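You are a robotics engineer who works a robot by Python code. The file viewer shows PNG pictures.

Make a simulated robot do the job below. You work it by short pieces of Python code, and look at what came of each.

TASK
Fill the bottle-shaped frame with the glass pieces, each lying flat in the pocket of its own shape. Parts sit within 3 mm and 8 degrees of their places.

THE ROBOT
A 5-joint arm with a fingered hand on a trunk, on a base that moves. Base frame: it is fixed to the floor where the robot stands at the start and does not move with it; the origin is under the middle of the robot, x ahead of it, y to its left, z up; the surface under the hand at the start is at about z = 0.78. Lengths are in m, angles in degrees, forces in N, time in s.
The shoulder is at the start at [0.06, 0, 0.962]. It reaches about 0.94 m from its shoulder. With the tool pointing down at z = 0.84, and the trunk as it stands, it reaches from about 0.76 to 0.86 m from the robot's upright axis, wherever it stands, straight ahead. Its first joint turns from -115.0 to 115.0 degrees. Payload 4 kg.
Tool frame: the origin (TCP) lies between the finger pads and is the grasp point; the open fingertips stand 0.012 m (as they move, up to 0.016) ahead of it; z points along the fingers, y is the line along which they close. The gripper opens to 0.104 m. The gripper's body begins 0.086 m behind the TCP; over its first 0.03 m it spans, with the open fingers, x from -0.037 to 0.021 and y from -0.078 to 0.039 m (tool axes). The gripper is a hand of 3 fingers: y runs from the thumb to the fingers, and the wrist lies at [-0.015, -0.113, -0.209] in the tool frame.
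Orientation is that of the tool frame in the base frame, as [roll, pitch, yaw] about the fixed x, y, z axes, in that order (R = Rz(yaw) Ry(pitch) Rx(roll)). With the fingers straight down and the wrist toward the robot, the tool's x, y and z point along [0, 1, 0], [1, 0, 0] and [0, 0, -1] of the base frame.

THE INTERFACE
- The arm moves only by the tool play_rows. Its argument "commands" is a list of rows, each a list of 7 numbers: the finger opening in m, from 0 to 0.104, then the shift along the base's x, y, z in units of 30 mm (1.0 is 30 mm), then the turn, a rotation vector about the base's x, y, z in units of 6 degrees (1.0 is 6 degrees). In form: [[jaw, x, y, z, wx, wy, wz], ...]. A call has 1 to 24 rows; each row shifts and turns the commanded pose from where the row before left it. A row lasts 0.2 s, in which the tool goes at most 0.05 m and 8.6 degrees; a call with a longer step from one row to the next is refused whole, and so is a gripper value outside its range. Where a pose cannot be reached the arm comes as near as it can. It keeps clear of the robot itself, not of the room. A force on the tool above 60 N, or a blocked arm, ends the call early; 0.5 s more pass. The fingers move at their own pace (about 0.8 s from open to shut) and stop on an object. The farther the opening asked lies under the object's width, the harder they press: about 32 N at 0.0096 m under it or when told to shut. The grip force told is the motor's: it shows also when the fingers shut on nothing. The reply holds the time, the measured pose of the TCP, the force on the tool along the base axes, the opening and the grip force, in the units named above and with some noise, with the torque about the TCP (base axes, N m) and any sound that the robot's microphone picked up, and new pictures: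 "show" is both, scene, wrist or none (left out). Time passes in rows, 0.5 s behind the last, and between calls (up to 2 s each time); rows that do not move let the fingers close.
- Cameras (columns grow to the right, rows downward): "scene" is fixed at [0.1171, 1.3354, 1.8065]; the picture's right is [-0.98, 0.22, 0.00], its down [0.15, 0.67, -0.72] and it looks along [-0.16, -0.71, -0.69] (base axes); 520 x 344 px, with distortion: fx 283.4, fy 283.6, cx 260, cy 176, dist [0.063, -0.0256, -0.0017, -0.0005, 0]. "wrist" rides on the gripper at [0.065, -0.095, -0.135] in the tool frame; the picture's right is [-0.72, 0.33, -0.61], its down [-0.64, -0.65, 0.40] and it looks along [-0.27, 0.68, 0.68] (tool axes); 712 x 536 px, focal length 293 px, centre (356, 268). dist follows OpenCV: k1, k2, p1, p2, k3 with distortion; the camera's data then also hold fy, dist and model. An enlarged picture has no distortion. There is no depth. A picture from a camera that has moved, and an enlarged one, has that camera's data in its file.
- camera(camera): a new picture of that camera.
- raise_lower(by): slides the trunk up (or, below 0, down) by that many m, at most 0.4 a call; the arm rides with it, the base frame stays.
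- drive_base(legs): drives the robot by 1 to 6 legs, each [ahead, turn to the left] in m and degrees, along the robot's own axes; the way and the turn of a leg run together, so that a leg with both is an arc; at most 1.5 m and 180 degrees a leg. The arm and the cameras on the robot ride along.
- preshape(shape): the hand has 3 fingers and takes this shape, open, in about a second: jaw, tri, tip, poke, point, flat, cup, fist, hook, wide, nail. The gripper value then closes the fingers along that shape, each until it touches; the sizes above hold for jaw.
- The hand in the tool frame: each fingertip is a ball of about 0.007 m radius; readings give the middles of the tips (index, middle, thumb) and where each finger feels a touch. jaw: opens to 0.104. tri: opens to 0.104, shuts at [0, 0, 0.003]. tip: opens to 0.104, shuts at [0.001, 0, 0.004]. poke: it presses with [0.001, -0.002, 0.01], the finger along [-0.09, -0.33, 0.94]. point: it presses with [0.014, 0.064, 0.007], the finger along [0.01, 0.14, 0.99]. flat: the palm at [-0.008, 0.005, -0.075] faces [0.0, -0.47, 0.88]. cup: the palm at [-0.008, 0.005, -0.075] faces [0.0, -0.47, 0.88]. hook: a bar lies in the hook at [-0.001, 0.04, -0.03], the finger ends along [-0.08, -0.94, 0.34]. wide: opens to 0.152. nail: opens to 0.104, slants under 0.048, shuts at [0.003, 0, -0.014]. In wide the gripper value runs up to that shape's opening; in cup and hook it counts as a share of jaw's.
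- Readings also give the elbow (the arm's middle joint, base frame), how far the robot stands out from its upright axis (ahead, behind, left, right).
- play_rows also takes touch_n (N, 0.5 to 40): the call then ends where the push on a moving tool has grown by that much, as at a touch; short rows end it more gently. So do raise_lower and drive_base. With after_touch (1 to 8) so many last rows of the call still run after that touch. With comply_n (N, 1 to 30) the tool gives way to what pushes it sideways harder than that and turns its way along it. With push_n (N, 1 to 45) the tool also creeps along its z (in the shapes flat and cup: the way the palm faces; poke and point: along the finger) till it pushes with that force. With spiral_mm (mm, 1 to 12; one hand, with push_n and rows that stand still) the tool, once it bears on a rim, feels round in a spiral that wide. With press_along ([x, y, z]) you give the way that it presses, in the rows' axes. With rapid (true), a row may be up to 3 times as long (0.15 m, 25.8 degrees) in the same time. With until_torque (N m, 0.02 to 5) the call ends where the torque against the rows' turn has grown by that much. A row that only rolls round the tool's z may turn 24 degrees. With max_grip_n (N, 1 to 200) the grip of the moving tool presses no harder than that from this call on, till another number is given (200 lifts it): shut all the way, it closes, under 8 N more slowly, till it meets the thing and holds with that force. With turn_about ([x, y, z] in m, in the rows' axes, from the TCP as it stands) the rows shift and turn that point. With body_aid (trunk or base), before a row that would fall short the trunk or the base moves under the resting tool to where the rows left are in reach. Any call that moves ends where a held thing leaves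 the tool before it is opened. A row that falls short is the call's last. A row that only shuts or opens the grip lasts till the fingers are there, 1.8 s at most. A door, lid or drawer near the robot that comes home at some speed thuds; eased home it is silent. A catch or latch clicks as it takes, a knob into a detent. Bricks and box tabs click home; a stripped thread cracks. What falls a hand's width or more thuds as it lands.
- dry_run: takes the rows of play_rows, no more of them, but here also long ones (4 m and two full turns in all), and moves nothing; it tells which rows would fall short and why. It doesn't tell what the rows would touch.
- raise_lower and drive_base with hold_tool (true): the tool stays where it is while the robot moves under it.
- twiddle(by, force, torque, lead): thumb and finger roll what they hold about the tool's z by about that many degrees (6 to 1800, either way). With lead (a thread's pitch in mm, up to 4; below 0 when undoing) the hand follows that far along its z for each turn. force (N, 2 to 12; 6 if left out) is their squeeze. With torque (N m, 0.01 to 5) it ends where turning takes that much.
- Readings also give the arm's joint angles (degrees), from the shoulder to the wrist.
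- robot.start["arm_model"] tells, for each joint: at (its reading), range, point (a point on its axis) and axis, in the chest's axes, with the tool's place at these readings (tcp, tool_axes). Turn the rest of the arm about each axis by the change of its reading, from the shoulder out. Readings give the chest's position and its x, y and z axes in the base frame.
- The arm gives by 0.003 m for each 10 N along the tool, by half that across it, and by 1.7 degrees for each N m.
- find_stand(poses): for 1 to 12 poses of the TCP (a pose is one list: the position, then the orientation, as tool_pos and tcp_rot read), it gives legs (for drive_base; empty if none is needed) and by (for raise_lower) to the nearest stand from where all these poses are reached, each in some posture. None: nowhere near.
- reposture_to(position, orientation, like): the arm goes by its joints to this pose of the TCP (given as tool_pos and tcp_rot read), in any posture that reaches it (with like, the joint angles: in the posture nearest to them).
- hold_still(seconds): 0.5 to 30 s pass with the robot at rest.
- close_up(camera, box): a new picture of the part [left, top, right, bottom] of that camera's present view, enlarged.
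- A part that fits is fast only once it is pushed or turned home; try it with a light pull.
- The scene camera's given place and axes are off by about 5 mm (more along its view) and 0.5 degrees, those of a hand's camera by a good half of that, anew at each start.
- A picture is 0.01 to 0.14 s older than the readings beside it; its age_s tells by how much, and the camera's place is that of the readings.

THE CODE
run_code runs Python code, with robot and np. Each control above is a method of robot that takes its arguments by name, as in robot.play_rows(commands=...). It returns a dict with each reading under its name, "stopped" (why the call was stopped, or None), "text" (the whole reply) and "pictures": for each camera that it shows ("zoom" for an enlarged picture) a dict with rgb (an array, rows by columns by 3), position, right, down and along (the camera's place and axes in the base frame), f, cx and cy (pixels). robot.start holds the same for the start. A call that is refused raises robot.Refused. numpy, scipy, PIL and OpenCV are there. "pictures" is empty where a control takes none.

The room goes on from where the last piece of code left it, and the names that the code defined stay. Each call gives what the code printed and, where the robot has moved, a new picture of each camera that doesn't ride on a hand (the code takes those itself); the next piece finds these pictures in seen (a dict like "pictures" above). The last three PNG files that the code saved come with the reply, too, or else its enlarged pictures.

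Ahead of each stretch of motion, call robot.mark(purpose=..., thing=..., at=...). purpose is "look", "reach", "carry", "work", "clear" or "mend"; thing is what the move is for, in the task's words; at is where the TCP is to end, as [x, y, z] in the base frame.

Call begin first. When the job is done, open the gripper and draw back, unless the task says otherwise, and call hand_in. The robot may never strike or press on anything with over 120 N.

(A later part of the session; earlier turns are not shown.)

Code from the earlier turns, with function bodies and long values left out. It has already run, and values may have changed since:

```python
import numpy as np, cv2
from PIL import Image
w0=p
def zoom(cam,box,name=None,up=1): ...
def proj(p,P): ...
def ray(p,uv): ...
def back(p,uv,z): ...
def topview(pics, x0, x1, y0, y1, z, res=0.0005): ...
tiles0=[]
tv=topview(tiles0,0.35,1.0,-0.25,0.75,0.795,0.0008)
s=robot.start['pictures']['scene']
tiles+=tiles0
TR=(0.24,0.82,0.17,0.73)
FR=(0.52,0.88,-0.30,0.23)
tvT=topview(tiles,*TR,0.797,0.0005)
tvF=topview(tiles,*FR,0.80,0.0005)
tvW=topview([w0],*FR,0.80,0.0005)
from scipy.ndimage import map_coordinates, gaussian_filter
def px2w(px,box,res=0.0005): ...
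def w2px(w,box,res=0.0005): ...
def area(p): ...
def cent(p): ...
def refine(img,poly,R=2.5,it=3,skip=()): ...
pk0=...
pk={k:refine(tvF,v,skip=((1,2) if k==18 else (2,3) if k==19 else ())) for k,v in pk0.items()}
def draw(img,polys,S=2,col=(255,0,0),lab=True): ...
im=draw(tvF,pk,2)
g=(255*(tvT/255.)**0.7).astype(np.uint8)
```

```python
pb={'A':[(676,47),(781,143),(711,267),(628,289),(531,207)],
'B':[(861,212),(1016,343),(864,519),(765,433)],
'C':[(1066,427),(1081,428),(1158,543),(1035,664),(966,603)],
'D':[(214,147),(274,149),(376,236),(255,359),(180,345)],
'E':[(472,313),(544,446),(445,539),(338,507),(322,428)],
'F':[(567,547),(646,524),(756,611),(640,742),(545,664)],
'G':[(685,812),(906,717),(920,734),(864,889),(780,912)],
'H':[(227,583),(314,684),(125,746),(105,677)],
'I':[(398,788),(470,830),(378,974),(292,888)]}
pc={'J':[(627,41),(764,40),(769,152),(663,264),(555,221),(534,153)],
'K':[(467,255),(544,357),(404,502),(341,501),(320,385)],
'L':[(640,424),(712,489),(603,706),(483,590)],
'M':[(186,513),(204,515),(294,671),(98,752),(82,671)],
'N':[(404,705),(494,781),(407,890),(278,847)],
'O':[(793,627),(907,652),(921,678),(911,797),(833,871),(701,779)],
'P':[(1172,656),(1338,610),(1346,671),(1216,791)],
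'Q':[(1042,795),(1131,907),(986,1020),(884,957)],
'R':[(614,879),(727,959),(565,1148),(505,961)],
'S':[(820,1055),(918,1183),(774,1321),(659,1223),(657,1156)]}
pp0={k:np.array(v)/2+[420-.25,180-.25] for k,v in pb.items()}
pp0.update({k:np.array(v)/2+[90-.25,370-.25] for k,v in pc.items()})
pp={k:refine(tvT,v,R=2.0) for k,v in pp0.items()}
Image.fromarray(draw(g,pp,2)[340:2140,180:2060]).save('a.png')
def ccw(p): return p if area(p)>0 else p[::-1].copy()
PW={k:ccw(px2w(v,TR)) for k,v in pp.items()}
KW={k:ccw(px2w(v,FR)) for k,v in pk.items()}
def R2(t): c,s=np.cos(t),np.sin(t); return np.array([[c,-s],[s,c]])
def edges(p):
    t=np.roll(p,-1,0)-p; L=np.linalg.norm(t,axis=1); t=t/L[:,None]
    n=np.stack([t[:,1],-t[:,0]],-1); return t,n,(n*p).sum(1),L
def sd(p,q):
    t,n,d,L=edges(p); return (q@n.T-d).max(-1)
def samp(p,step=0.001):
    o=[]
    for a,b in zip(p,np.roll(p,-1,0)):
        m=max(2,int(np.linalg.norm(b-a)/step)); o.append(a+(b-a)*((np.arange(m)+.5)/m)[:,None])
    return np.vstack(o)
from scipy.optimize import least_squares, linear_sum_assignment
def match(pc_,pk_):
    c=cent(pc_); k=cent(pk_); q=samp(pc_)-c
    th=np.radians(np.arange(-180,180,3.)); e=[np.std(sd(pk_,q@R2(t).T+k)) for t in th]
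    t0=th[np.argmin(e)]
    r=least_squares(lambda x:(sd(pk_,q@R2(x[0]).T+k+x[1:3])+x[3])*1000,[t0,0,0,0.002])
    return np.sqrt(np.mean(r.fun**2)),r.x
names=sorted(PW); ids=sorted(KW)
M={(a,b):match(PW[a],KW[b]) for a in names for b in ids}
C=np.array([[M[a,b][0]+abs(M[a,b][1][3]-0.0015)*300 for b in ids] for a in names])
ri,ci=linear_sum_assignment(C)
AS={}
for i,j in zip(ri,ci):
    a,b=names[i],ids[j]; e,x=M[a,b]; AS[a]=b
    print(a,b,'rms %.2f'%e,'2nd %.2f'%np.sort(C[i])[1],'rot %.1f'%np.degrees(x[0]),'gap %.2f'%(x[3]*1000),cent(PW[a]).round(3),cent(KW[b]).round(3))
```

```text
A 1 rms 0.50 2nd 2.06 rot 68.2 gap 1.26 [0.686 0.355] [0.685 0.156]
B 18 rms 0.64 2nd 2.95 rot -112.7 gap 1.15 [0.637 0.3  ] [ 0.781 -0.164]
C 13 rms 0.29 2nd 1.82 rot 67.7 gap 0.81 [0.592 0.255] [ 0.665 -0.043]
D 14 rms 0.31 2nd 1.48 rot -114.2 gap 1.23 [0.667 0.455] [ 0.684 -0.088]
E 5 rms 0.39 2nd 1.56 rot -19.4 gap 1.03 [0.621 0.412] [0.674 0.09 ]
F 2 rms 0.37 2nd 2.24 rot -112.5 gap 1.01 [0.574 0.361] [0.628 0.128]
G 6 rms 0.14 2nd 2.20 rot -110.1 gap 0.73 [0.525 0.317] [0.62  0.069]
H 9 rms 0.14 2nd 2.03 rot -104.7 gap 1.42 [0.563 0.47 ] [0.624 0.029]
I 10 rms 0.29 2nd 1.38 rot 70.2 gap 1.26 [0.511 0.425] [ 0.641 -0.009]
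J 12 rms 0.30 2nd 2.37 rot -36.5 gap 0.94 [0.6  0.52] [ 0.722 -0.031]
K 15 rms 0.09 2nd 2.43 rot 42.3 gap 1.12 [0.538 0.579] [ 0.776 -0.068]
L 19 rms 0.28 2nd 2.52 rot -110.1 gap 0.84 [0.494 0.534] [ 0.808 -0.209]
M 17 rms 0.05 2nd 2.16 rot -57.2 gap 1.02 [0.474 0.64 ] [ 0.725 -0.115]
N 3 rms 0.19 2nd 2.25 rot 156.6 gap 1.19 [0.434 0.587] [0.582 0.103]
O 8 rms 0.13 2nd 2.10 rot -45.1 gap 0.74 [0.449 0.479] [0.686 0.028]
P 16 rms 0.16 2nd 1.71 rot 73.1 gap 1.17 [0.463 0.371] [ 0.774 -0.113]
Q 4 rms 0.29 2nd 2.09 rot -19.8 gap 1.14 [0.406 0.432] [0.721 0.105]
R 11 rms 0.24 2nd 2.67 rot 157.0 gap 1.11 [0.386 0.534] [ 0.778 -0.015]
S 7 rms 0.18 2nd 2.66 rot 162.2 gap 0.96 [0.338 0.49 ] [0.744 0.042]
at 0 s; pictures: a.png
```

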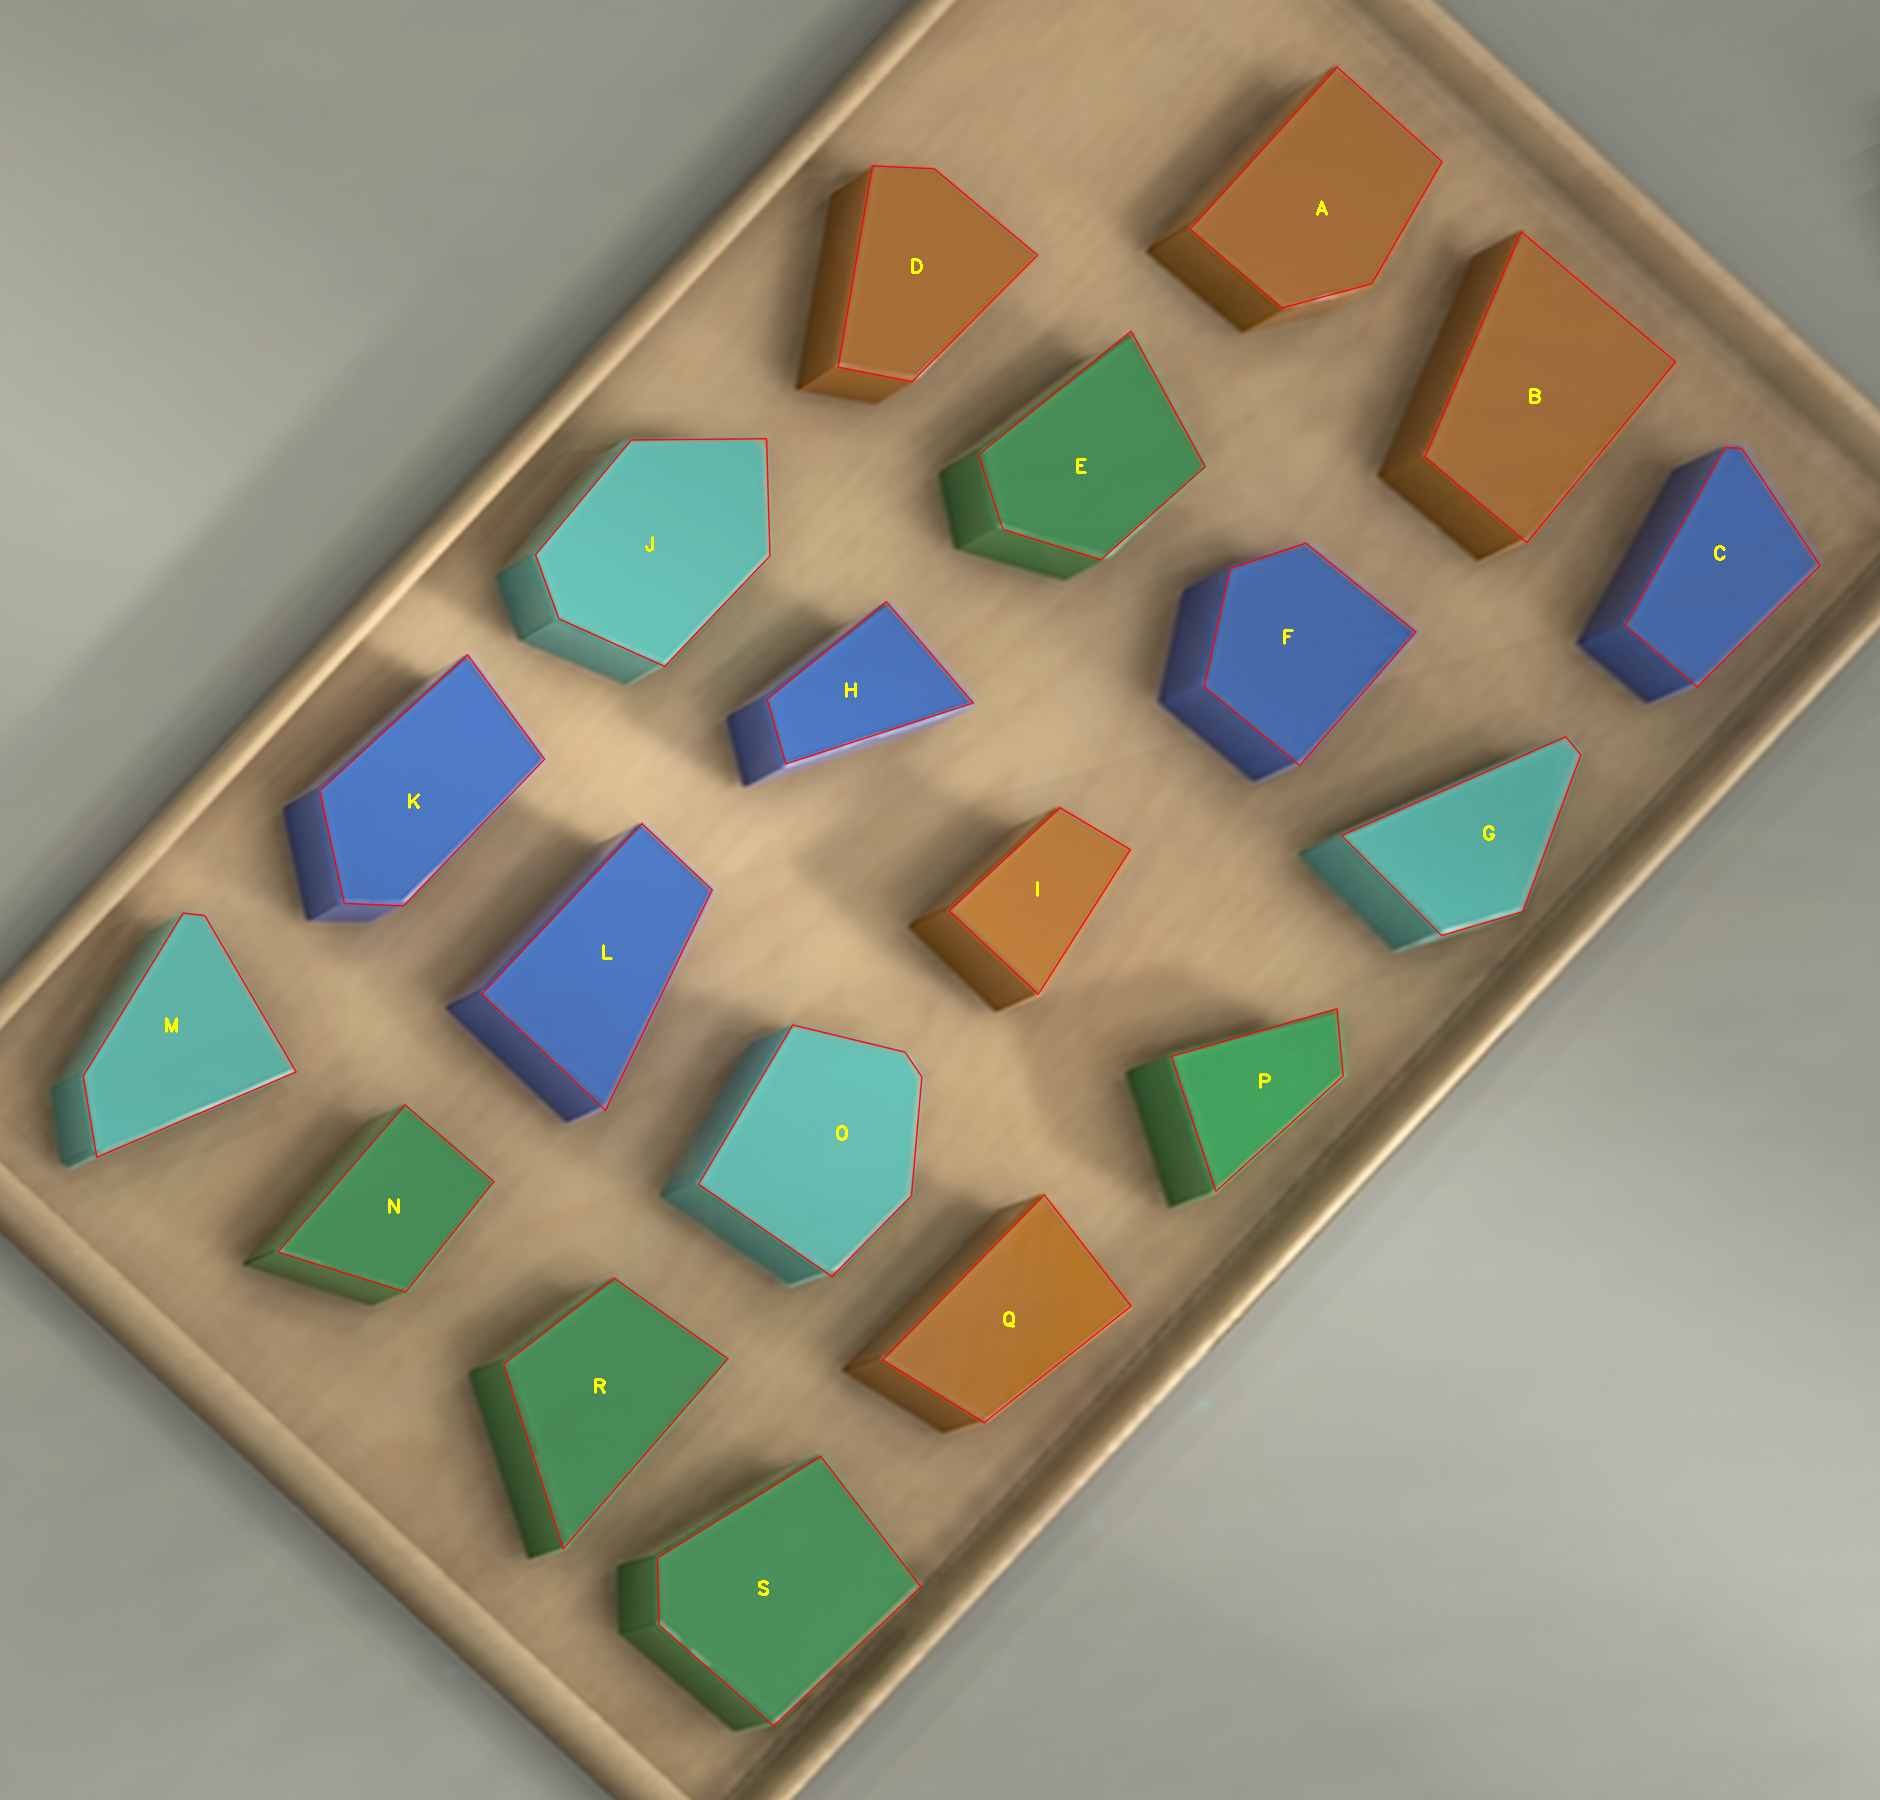

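```python
import time
from scipy.spatial.transform import Rotation as Ro
from scipy.optimize import brentq
r=robot.camera(camera='wrist'); print([ (k,v) for k,v in r.items() if k!='pictures'])
print([robot.camera(camera='wrist')['pictures']['wrist']['position'] for i in range(3)])
WO=np.array([-0.0151,-0.1135,-0.2093]); AX=np.array([0,0.6019,0.7985])
J1=np.array([0.06,0.0])
def Rtool(beta,phi=0,tau=0):
    # beta: heading of the closing axis; phi: lean about it; tau: lean about tool x
    b=np.radians(beta); R0=np.array([[-np.sin(b),np.cos(b),0],[np.cos(b),np.sin(b),0],[0,0,-1.]]).T
    return R0@Ro.from_euler('x',tau,degrees=True).as_matrix()@Ro.from_euler('y',phi,degrees=True).as_matrix()
def cons(p,R):
    W=np.asarray(p)+R@WO; d=W[:2]-J1; d/=np.linalg.norm(d); a=R@AX
    return d[0]*a[1]-d[1]*a[0]
def beta_of(p,phi=0,tau=0):
    al=np.degrees(np.arctan2(p[1]-J1[1],p[0]-J1[0]))
    g=al-np.degrees(np.arctan(1.327*np.sin(np.radians(phi))))
    return brentq(lambda b:cons(p,Rtool(b,phi,tau)),g-35,g+35)
def Rat(p,phi=0,tau=0): return Rtool(beta_of(p,phi,tau),phi,tau)
def Rrpy(e): return Ro.from_euler('xyz',e,degrees=True).as_matrix()
def torows(p0,R0,seq):
    rows=[]
    for p,R,j in seq:
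        rows.append([float(j)]+[float(v) for v in (np.asarray(p)-p0)/0.03]+[float(v) for v in np.degrees(Ro.from_matrix(R@R0.T).as_rotvec())/6])
        p0,R0=np.asarray(p),R
    return rows
p0=np.array(robot.start['tool_pos']); R0=Rrpy(robot.start['tcp_rot'])
print(beta_of(p0))
for p,phi in [([0.449,0.479,0.80],0),([0.686,0.028,0.805],0),([0.808,-0.209,0.805],0),([0.582,0.103,0.805],0),([0.667,0.455,0.80],0),([0.55,0.3,0.80],40),([0.55,0.3,0.80],-40),([0.338,0.49,0.80],0)]:
    rows=torows(p0,R0,[(p,Rat(p,phi),0.08)])
    print(p,phi,round(beta_of(p,phi),1),robot.dry_run(commands=rows)['text'])
```

```text
[('stopped', None), ('text', 'taken'), ('taken', '')]
[array([0.5881, 0.0796, 1.1534]), array([0.5881, 0.0796, 1.1534]), array([0.5881, 0.0796, 1.1534])]
6.104423020328465e-17
[0.449, 0.479, 0.8] 0 49.5 every row is in reach
fingertips at the last pose, as now bent (base frame): [[0.483, 0.527, 0.798], [0.496, 0.517, 0.797], [0.411, 0.434, 0.799]]
[0.686, 0.028, 0.805] 0 1.2 every row is in reach
fingertips at the last pose, as now bent (base frame): [[0.745, 0.035, 0.803], [0.746, 0.018, 0.802], [0.628, 0.027, 0.804]]
[0.808, -0.209, 0.805] 0 -16.7 every row is in reach
fingertips at the last pose, as now bent (base frame): [[0.866, -0.22, 0.803], [0.862, -0.237, 0.802], [0.752, -0.192, 0.804]]
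[0.582, 0.103, 0.805] 0 9.5 every row is in reach
fingertips at the last pose, as now bent (base frame): [[0.639, 0.118, 0.803], [0.643, 0.102, 0.802], [0.525, 0.093, 0.804]]
[0.667, 0.455, 0.8] 0 35.7 every row is in reach
fingertips at the last pose, as now bent (base frame): [[0.711, 0.494, 0.798], [0.722, 0.48, 0.797], [0.62, 0.42, 0.799]]
[0.55, 0.3, 0.8] 40 -12.7 would fall short: row 1 (row 1: the arm can't take that pose from this posture; short by 0.297 m and 34.0 degrees; another posture of the arm reaches the last pose; with body_aid the robot looks for a place from which the rows are in reach)
fingertips at the last pose, as now bent (base frame): [[0.609, 0.293, 0.802], [0.607, 0.281, 0.791], [0.494, 0.314, 0.799]]
[0.55, 0.3, 0.8] -40 73.9 every row is in reach
fingertips at the last pose, as now bent (base frame): [[0.564, 0.356, 0.795], [0.578, 0.354, 0.805], [0.536, 0.243, 0.799]]
[0.338, 0.49, 0.8] 0 58.9 every row is in reach
fingertips at the last pose, as now bent (base frame): [[0.364, 0.543, 0.798], [0.379, 0.535, 0.797], [0.308, 0.439, 0.799]]
at 0 s; pictures: scene
```

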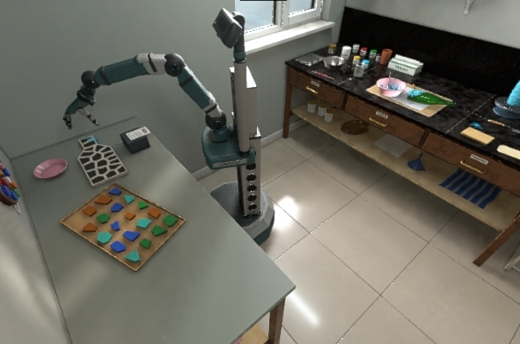

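```python
RB=0.007
def ballstop(poly,c,u,s,side):
    # ball coming in along -side*u on the line c+s*v ; returns its distance along u, the contact normal's angle, and room to a corner
    v=np.array([-u[1],u[0]]); q=np.stack([(poly-c)@u*side,(poly-c)@v-s],-1)
    best=(-9,0,0)
    for a,b in zip(q,np.roll(q,-1,0)):
        if abs(a[1])<RB:
            x=a[0]+np.sqrt(RB*RB-a[1]**2)
            if x>best[0]+1e-9: best=(x,np.degrees(np.arcsin(-a[1]/RB)),0.0)
        t=b-a; L=np.linalg.norm(t); t=t/L; n=np.array([t[1],-t[0]])*side
        if n[0]>1e-3:
            x=(RB+n@a)/n[0]; k=(np.array([x,0])-a)@t
            if 0<=k<=L and x>best[0]: best=(x,np.degrees(np.arcsin(n[1])),min(k,L-k))
    return best
def pinch(poly,beta,smax=0.008):
    c=cent(poly); u=np.array([np.cos(np.radians(beta)),np.sin(np.radians(beta))]); out=[]
    for s in np.arange(-smax,smax+1e-6,0.001):
        f=ballstop(poly,c,u,s,1); t=ballstop(poly,c,u,s,-1)
        ang=max(abs(f[1]),abs(t[1])); room=min(f[2],t[2])
        out.append((ang+abs(s)*700+max(0,0.004-room)*6000,ang,s,room,f[0]+t[0]-2*RB,(f[0]-t[0])/2))
    return min(out)
def placed(a):
    x=M[a,AS[a]][1]; return (PW[a]-cent(PW[a]))@R2(x[0]).T+cent(KW[AS[a]])+x[1:3]
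print('   a2  |',' '.join('%3d'%b for b in range(-60,61,10)))
for a in names:
    q=placed(a); c=cent(q); b2=beta_of([*c,0.8]); b1=beta_of([*cent(PW[a]),0.8])
    rot=np.degrees(M[a,AS[a]][1][0]); res=(rot-(b2-b1)+180)%360-180
    print(a,'%2d'%AS[a],'%4.0f|'%b2,' '.join('%3.0f'%pinch(q,b2+d)[0] for d in range(-60,61,10)),'res %5.0f'%res,' tray|',' '.join('%3.0f'%pinch(PW[a],b1+d)[0] for d in range(-40,41,10)))
```

```text
a2  | -60 -50 -40 -30 -20 -10   0  10  20  30  40  50  60
A  1   13|  17  27  37  60  27  34  15   5   7  19  34  43  39 res    84  tray|  34  41  36  29  23  24  12  11  21
B 18  -14|  28  18   8  18  28  38  56  37  35  11   1   9  19 res   -73  tray|  28  59  52  52  41  31  21  11  16
C 13   -5|  14  12  22  32  46  40  31  32  14  13  23  34  38 res    97  tray|  41  31  57  47  37  27  17   9  19
D 14   -9|  36  26  20  30  33  38  38  34  43  31  27  15  25 res   -69  tray|  11  36  31  34  37  35  25  21  31
E  5    7|  28  33  29  44  38  27  15   5   7  17  27  56  29 res     9  tray|  42  39  29  17   7   6  16  26  49
F  2   11|  15  25  35  40  33  42  19   8   3  13  24  39  39 res   -90  tray|  39  39  33  25  18  30  25  15  25
G  6    6|  32  42  35  40  42  36  47  20  15  37  51  42  29 res   -83  tray|  32  21  11   7  20  30  29  39  35
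H  9    1|  28  38  48  61  38  38  24  14  22  30  38  45  41 res   -64  tray|  38  28  18  14  24  34  44  58  56
I 10   -2|  10  14  24  34  47  48  33  43  23  12  11  21  44 res   114  tray|  58  48  36  26  16   9  19  29  40
J 12   -4|  28  18  17  28  37  31  18   8   6  16  27  36  27 res    10  tray|  28  36  30  17   7   6  16  28  37
K 15   -7|  28  40  49  28  17  19  29  39  29  40  54  47  35 res    98  tray|  37  27  17   7   7  17  27  38  48
L 19  -17|  31  21  11  17  27  37  48  45  36  23   3   7  17 res   -44  tray|  57  45  35  25  15  13  23  33  43
M 17  -11|  50  38  32  42  32  22  23  33  35  42  36  39  18 res    10  tray|  42  33  23  23  33  35  41  36  39
N  3   10|  14  26  34  39  46  30  18   8   4  14  24  34  51 res  -157  tray|  45  26  15   5   7  17  27  37  68
O  8    1|  21  33  39  36  34  23  13  14  22  17  27  38  45 res     3  tray|  30  50  30  20  10  18  17  20  30
P 16  -10|  21  31  41  48  38  37  15  11  21  34  52  31  54 res   124  tray|  41  31  21  15  25  35  44  43  37
Q  4    8|  20  35  36  63  38  28  18   8   9  19  29  39  52 res    22  tray|  36  26  16   6  11  21  31  41  65
R 11   -2|  33  43  41  33  62  39  29  19   9  13  24  38  34 res  -143  tray|  32  22  12   9  19  33  34  38  38
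S  7    2|  12  22  42  28  56  33  23  13   8  18  28  42  39 res  -141  tray|  24  14   7  17  27  40  38  27  31
at 0 s; pictures: none, as the robot has not moved
```

```python
ST={'p':p0.copy(),'R':R0.copy(),'jaw':0.104,'phi':0.,'tau':0.}
LOG=[]; PICS=[]
def upd(r,say=True):
    ST['p']=np.array(r['tool_pos']); ST['R']=Rrpy(r['tcp_rot']); ST['r']=r
    v=ST['R'].T@np.array([0,0,-1.]); ST['tau']=np.degrees(np.arcsin(v[1])); ST['phi']=np.degrees(np.arctan2(-v[0],v[2]))
    y=ST['R'][:,1]; ST['beta']=np.degrees(np.arctan2(y[1],y[0]))
    LOG.append({k:v for k,v in r.items() if k!='pictures'})
    if say: print('t',r['time_s'],'p',r['tool_pos'],'beta %.2f phi %.2f tau %.2f'%(ST['beta'],ST['phi'],ST['tau']),'F',r['force'],'w',r['width'],'g',r['grip_force'],'stop',r['stopped'])
    return r
def path(wps,blend=0.03,vmax=1.0,acc=0.4,end_v=0.15):
    # wps: (x,y,z,phi,tau,jaw); every pose on the way is one that the five joints can take
    Wp=[np.array([*ST['p'],ST['phi'],ST['tau'],ST['jaw']])]+[np.array(w,float) for w in wps]
    def dist(a,b): return max(np.linalg.norm((a-b)[:3]),np.abs((a-b)[3:5]).max()*0.006,1e-6)
    pts=[Wp[0]]
    for i in range(1,len(Wp)):
        if i<len(Wp)-1:
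            a,b,c=Wp[i-1],Wp[i],Wp[i+1]; bl=blend[i-1] if np.ndim(blend) else blend
            s=b+(a-b)*min(0.5 if i>1 else 0.9,bl/dist(a,b)); e=b+(c-b)*min(0.5 if i<len(Wp)-2 else 0.9,bl/dist(b,c))
            l=pts[-1]; pts+=[l+(s-l)*t for t in np.linspace(0,1,25)[1:]]
            pts+=[(1-t)**2*s+2*t*(1-t)*b+t*t*e for t in np.linspace(0,1,15)[1:]]
        else:
            l=pts[-1]; pts+=[l+(Wp[i]-l)*t for t in np.linspace(0,1,25)[1:]]
    pts=np.array(pts); Rs=Ro.from_matrix(np.array([Rat(q[:3],q[3],q[4]) for q in pts]))
    ds=np.maximum(np.maximum(np.linalg.norm(np.diff(pts[:,:3],axis=0),axis=1)/0.046,np.degrees((Rs[1:]*Rs[:-1].inv()).magnitude())/7.6),1e-7)
    S=np.r_[0,np.cumsum(ds)]; g=np.linspace(0,S[-1],400)
    v=np.minimum(vmax,np.minimum(np.sqrt(0.2**2+2*acc*g),np.sqrt(end_v**2+2*acc*0.6*(S[-1]-g))))
    T=np.r_[0,np.cumsum(np.diff(g)/(0.5*(v[1:]+v[:-1])))]; n=max(1,int(np.ceil(T[-1])))
    ss=np.interp(np.arange(1,n+1)/n*T[-1],T,g)
    Q=np.stack([np.interp(ss,S,pts[:,k]) for k in range(6)],-1)
    return [(q[:3],Rat(q[:3],q[3],q[4]),q[5]) for q in Q]
def play(seq,say=True,**kw):
    rows=torows(ST['p'],ST['R'],seq)
    for i in range(0,len(rows),24):
        r=robot.play_rows(commands=rows[i:i+24],**kw); ST['jaw']=rows[i:i+24][-1][0]; upd(r,say)
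        if r['stopped']: break
    return r
def go(wps,say=True,blend=0.03,vmax=1.0,acc=0.4,end_v=0.15,**kw):
    r=play(path(wps,blend,vmax,acc,end_v),say,**kw)
    if say: print('   off mm',((ST['p']-np.array(wps[-1][:3]))*1000).round(1))
    return r
def snap(name=None,box=None):
    p=robot.camera(camera='wrist')['pictures']['wrist'] if box is None else zoom('wrist',box)
    p=dict(p); p['tp']=ST['p'].copy(); p['tR']=ST['R'].copy(); p['tips']=ST['r']['fingertips'] if 'r' in ST else None
    if name: Image.fromarray(p['rgb']).save(name)
    return p
def quad():
    return [snap(box=[l,t,l+372,t+280]) for l in (0,340) for t in (0,256)]
V0=quad()
robot.mark(purpose='reach',thing='glass piece (teal hexagon)',at=[0.449,0.479,0.80])
r=upd(robot.preshape(shape='tip')); print(r['text'])
r=go([(0.60,0.23,0.99,0,0,0.085)]); print(r['text'])
V1=quad(); w1=snap('a.png')
print(w1['tR'].T@(w1['position']-w1['tp']),R0.T@(w0['position']-p0))
```

```text
t 0.9 p [0.6826, 0.0151, 1.0187] beta -0.00 phi -0.00 tau 0.00 F [-0.1, -0.3, -0.2] w 0.0983 g 0.1 stop None
time_s: 0.9
tool_pos: [0.6826, 0.0151, 1.0187]
tcp_rot: [-180.0, 0.0, 90.0]
force: [-0.1, -0.3, -0.2]
wrist_torque: [-0.02, 0.01, 0.02]
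width: 0.0983
grip_force: 0.1
shape: tip
fingertips: [[0.0004, 0.0574, 0.0023], [-0.0081, -0.0031, -0.042], [-0.0005, -0.0592, 0.002]]
joint angles: [0.0, 20.8, 0.0, 81.3, 0.0, 41.0, 0.0]
elbow: [0.2137, -0.0009, 1.2648]
trunk travel left (down, up): [-0.475, 0.515]
robot x, y, heading: [0.0024, -0.0015, -0.2]
stands out: [0.75, 0.286, 0.326, 0.326]
chest position: [-0.0005, 0.0003, 0.9618]
chest axes: [[1.0, 0.0, 0.0], [0.0, 1.0, -0.0001], [0.0, 0.0001, 1.0]]
t 3.1 p [0.5998, 0.2307, 0.9901] beta 21.40 phi 0.10 tau -0.20 F [0.6, 0.8, 0.5] w 0.0893 g 0.2 stop None
   off mm [-0.2  0.7  0.1]
time_s: 3.1
tool_pos: [0.5998, 0.2307, 0.9901]
tcp_rot: [179.8, -0.1, 111.4]
force: [0.6, 0.8, 0.5]
wrist_torque: [-0.02, 0.01, -0.01]
width: 0.0893
grip_force: 0.2
shape: tip
fingertips: [[0.0, 0.034, 0.0069], [-0.009, -0.003, -0.0484], [-0.0001, -0.0365, 0.006]]
joint angles: [-21.6, 15.3, 0.0, 93.9, 0.0, 33.6, 0.2]
elbow: [0.176, 0.0465, 1.2821]
joints allow a turn about the tool's z of: [0.0, 0.0]
trunk travel left (down, up): [-0.475, 0.515]
robot x, y, heading: [0.0024, -0.0015, -0.2]
stands out: [0.647, 0.286, 0.326, 0.326]
chest position: [-0.0004, 0.0004, 0.9618]
chest axes: [[1.0, 0.0, -0.0001], [0.0, 1.0, -0.0002], [0.0001, 0.0002, 1.0]]
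[ 0.06424318 -0.09516993 -0.1343211 ] [ 0.0645 -0.0945 -0.1347]
at 3 s; pictures: scene, a.png
```

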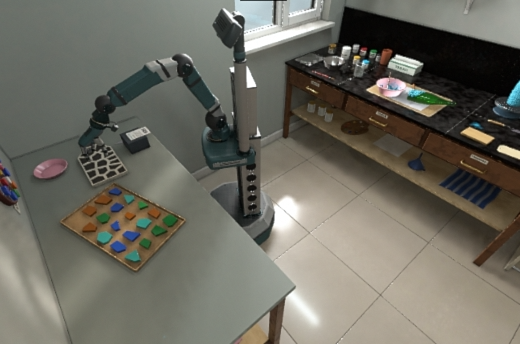

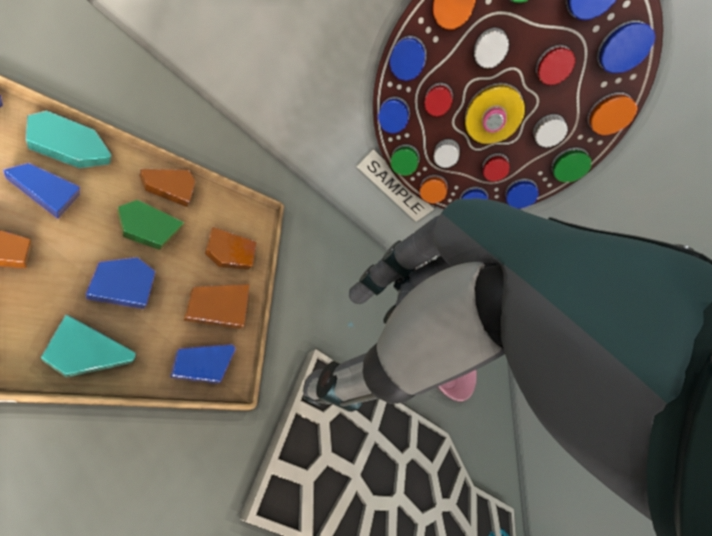

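```python
r=upd(robot.hold_still(seconds=0.5)); print(r['fingertips'])
z=snap(box=[270,240,450,420]); im=z['rgb'].copy()
for t in r['fingertips']:
    P=ST['p']+ST['R']@np.array(t); uv=proj(z,P); rad=z['f']*0.007/np.linalg.norm(P-z['position'])
    cv2.circle(im,(int(uv[0]),int(uv[1])),int(rad),(255,0,0),1)
Image.fromarray(im).save('a.png')
z=zoom('scene',[60,110,135,165]); im=cv2.resize(z['rgb'],None,fx=2,fy=2,interpolation=cv2.INTER_CUBIC)
for t in r['fingertips']:
    P=ST['p']+ST['R']@np.array(t); uv=proj(z,P)*2; rad=2*z['f']*0.007/np.linalg.norm(P-z['position'])
    cv2.circle(im,(int(uv[0]),int(uv[1])),int(rad),(255,0,0),1)
Image.fromarray(im).save('b.png')
```

```text
t 3.7 p [0.5996, 0.2308, 0.9903] beta 21.40 phi 0.20 tau -0.20 F [-0.4, 0.1, 0.3] w 0.0838 g 0.2 stop None
[[-0.0003, 0.0492, 0.0051], [-0.009, -0.0039, -0.0462], [-0.0001, -0.0502, 0.0028]]
at 4 s; pictures: scene, a.png, b.png
```

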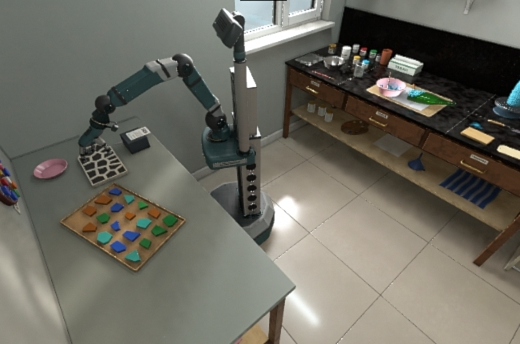

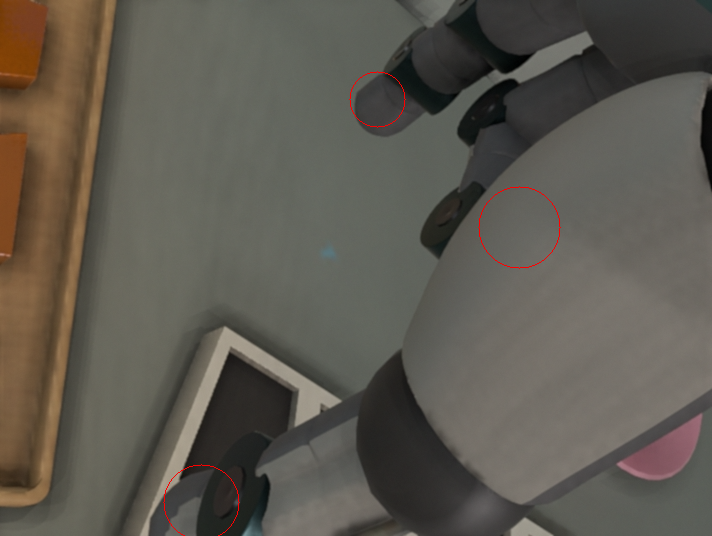

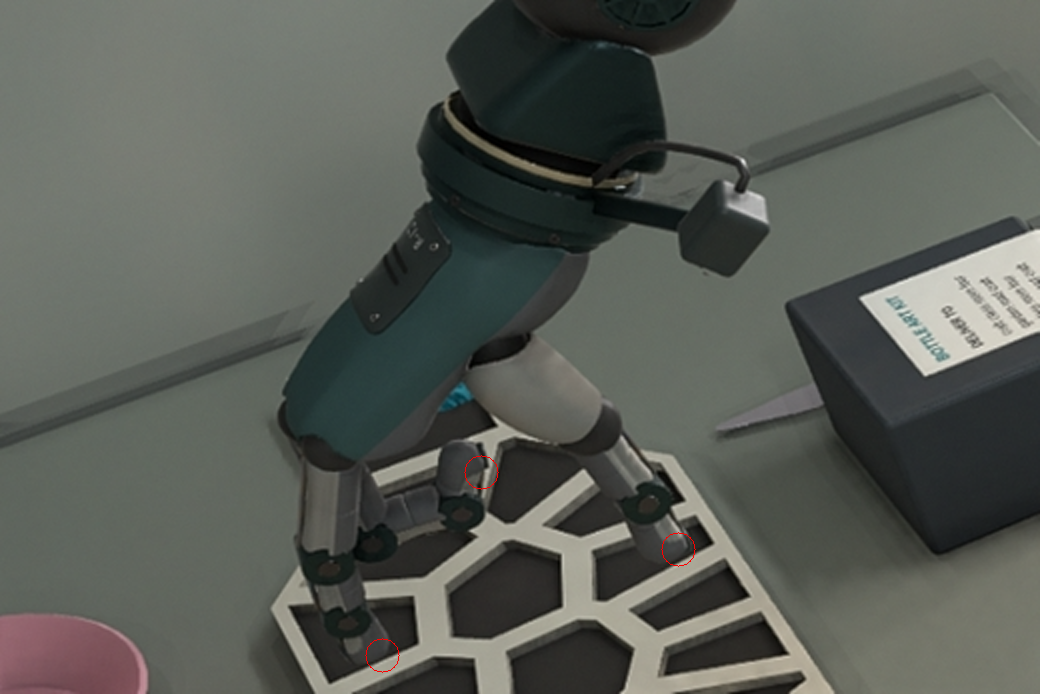

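```python
V1b=quad()
_path=path
def path(wps,blend=0.03,vmax=1.0,acc=0.4,end_v=0.15):
    seq=_path(wps,blend,vmax,acc,end_v)
    # the opening changes in one step, as the leg towards a waypoint begins
    js=[ST['jaw']]+[w[5] for w in wps]; out=[]; k=0
    for p,R,j in seq:
        while k<len(js)-1 and abs(j-js[k])>1e-4 and (abs(js[k+1]-js[k])<1e-9 or (j-js[k])*(js[k+1]-js[k])>0): k+=1
        out.append((p,R,js[k]))
    out[-1]=(out[-1][0],out[-1][1],js[-1])
    return out
cO=cent(PW['O'])
r=go([(cO[0],cO[1],0.885,0,0,0.066)]); print(r['fingertips'])
V2=quad(); w2=snap('a.png')
```

```text
t 6.1 p [0.4504, 0.4781, 0.8857] beta 49.90 phi -0.50 tau 0.30 F [-0.4, 0.5, -0.1] w 0.066 g 0.0 stop None
   off mm [ 1.6 -1.4  0.7]
[[-0.0002, 0.0406, 0.0038], [-0.009, -0.0039, -0.0462], [0.0006, -0.0411, 0.0025]]
at 6 s; pictures: scene, a.png
```

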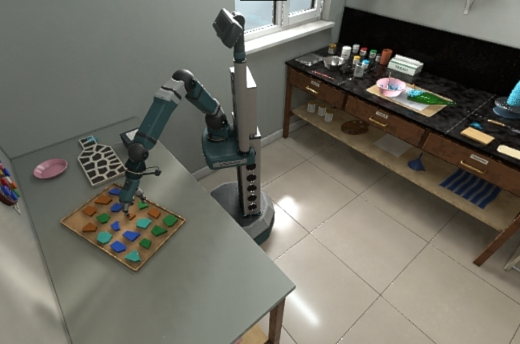

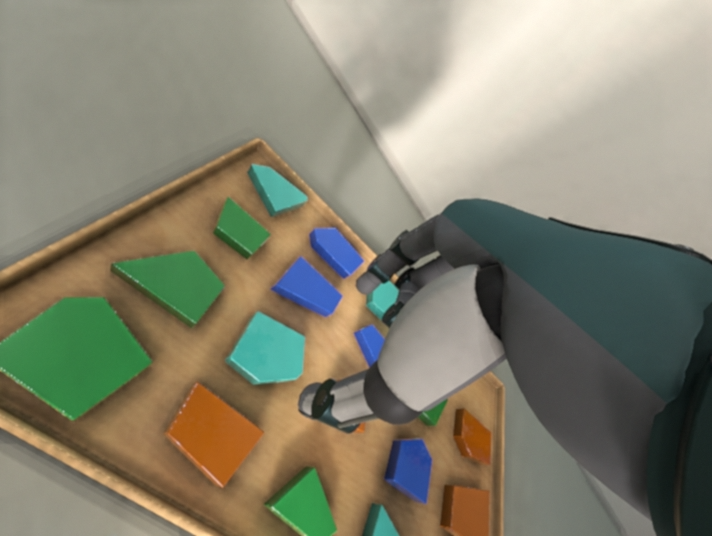

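```python
r=upd(robot.hold_still(seconds=0.5)); print(r['joint angles'],r['chest position'],r['chest axes'])
V2b=quad()
print(V2[0]['position'],V2b[0]['position'],V1[0]['position'],V1b[0]['position'])
for nm,V in (('a',V1b),('b',V2b)):
    tv=topview(V,*TR,0.797,0.0005); Image.fromarray(draw(tv,pp,1)).save(nm+'.png')
tv=topview(V1b,*FR,0.80,0.0005); Image.fromarray(draw(tv,pk,1)).save('c.png')
```

```text
t 6.6 p [0.4504, 0.4785, 0.8859] beta 49.80 phi -0.30 tau 0.20 F [0.9, -0.7, 0.8] w 0.066 g 0.1 stop None
[-49.4, 26.3, 0.0, 95.4, 0.0, 21.6, -0.4] [-0.0005, 0.0004, 0.9618] [[1.0, 0.0, 0.0], [0.0, 1.0, -0.0002], [0.0, 0.0002, 1.0]]
[0.3393 0.4494 1.0205] [0.3391 0.4496 1.0207] [0.4874 0.2554 1.1242] [0.4873 0.2555 1.1244]
at 7 s; pictures: scene, a.png, b.png, c.png
```

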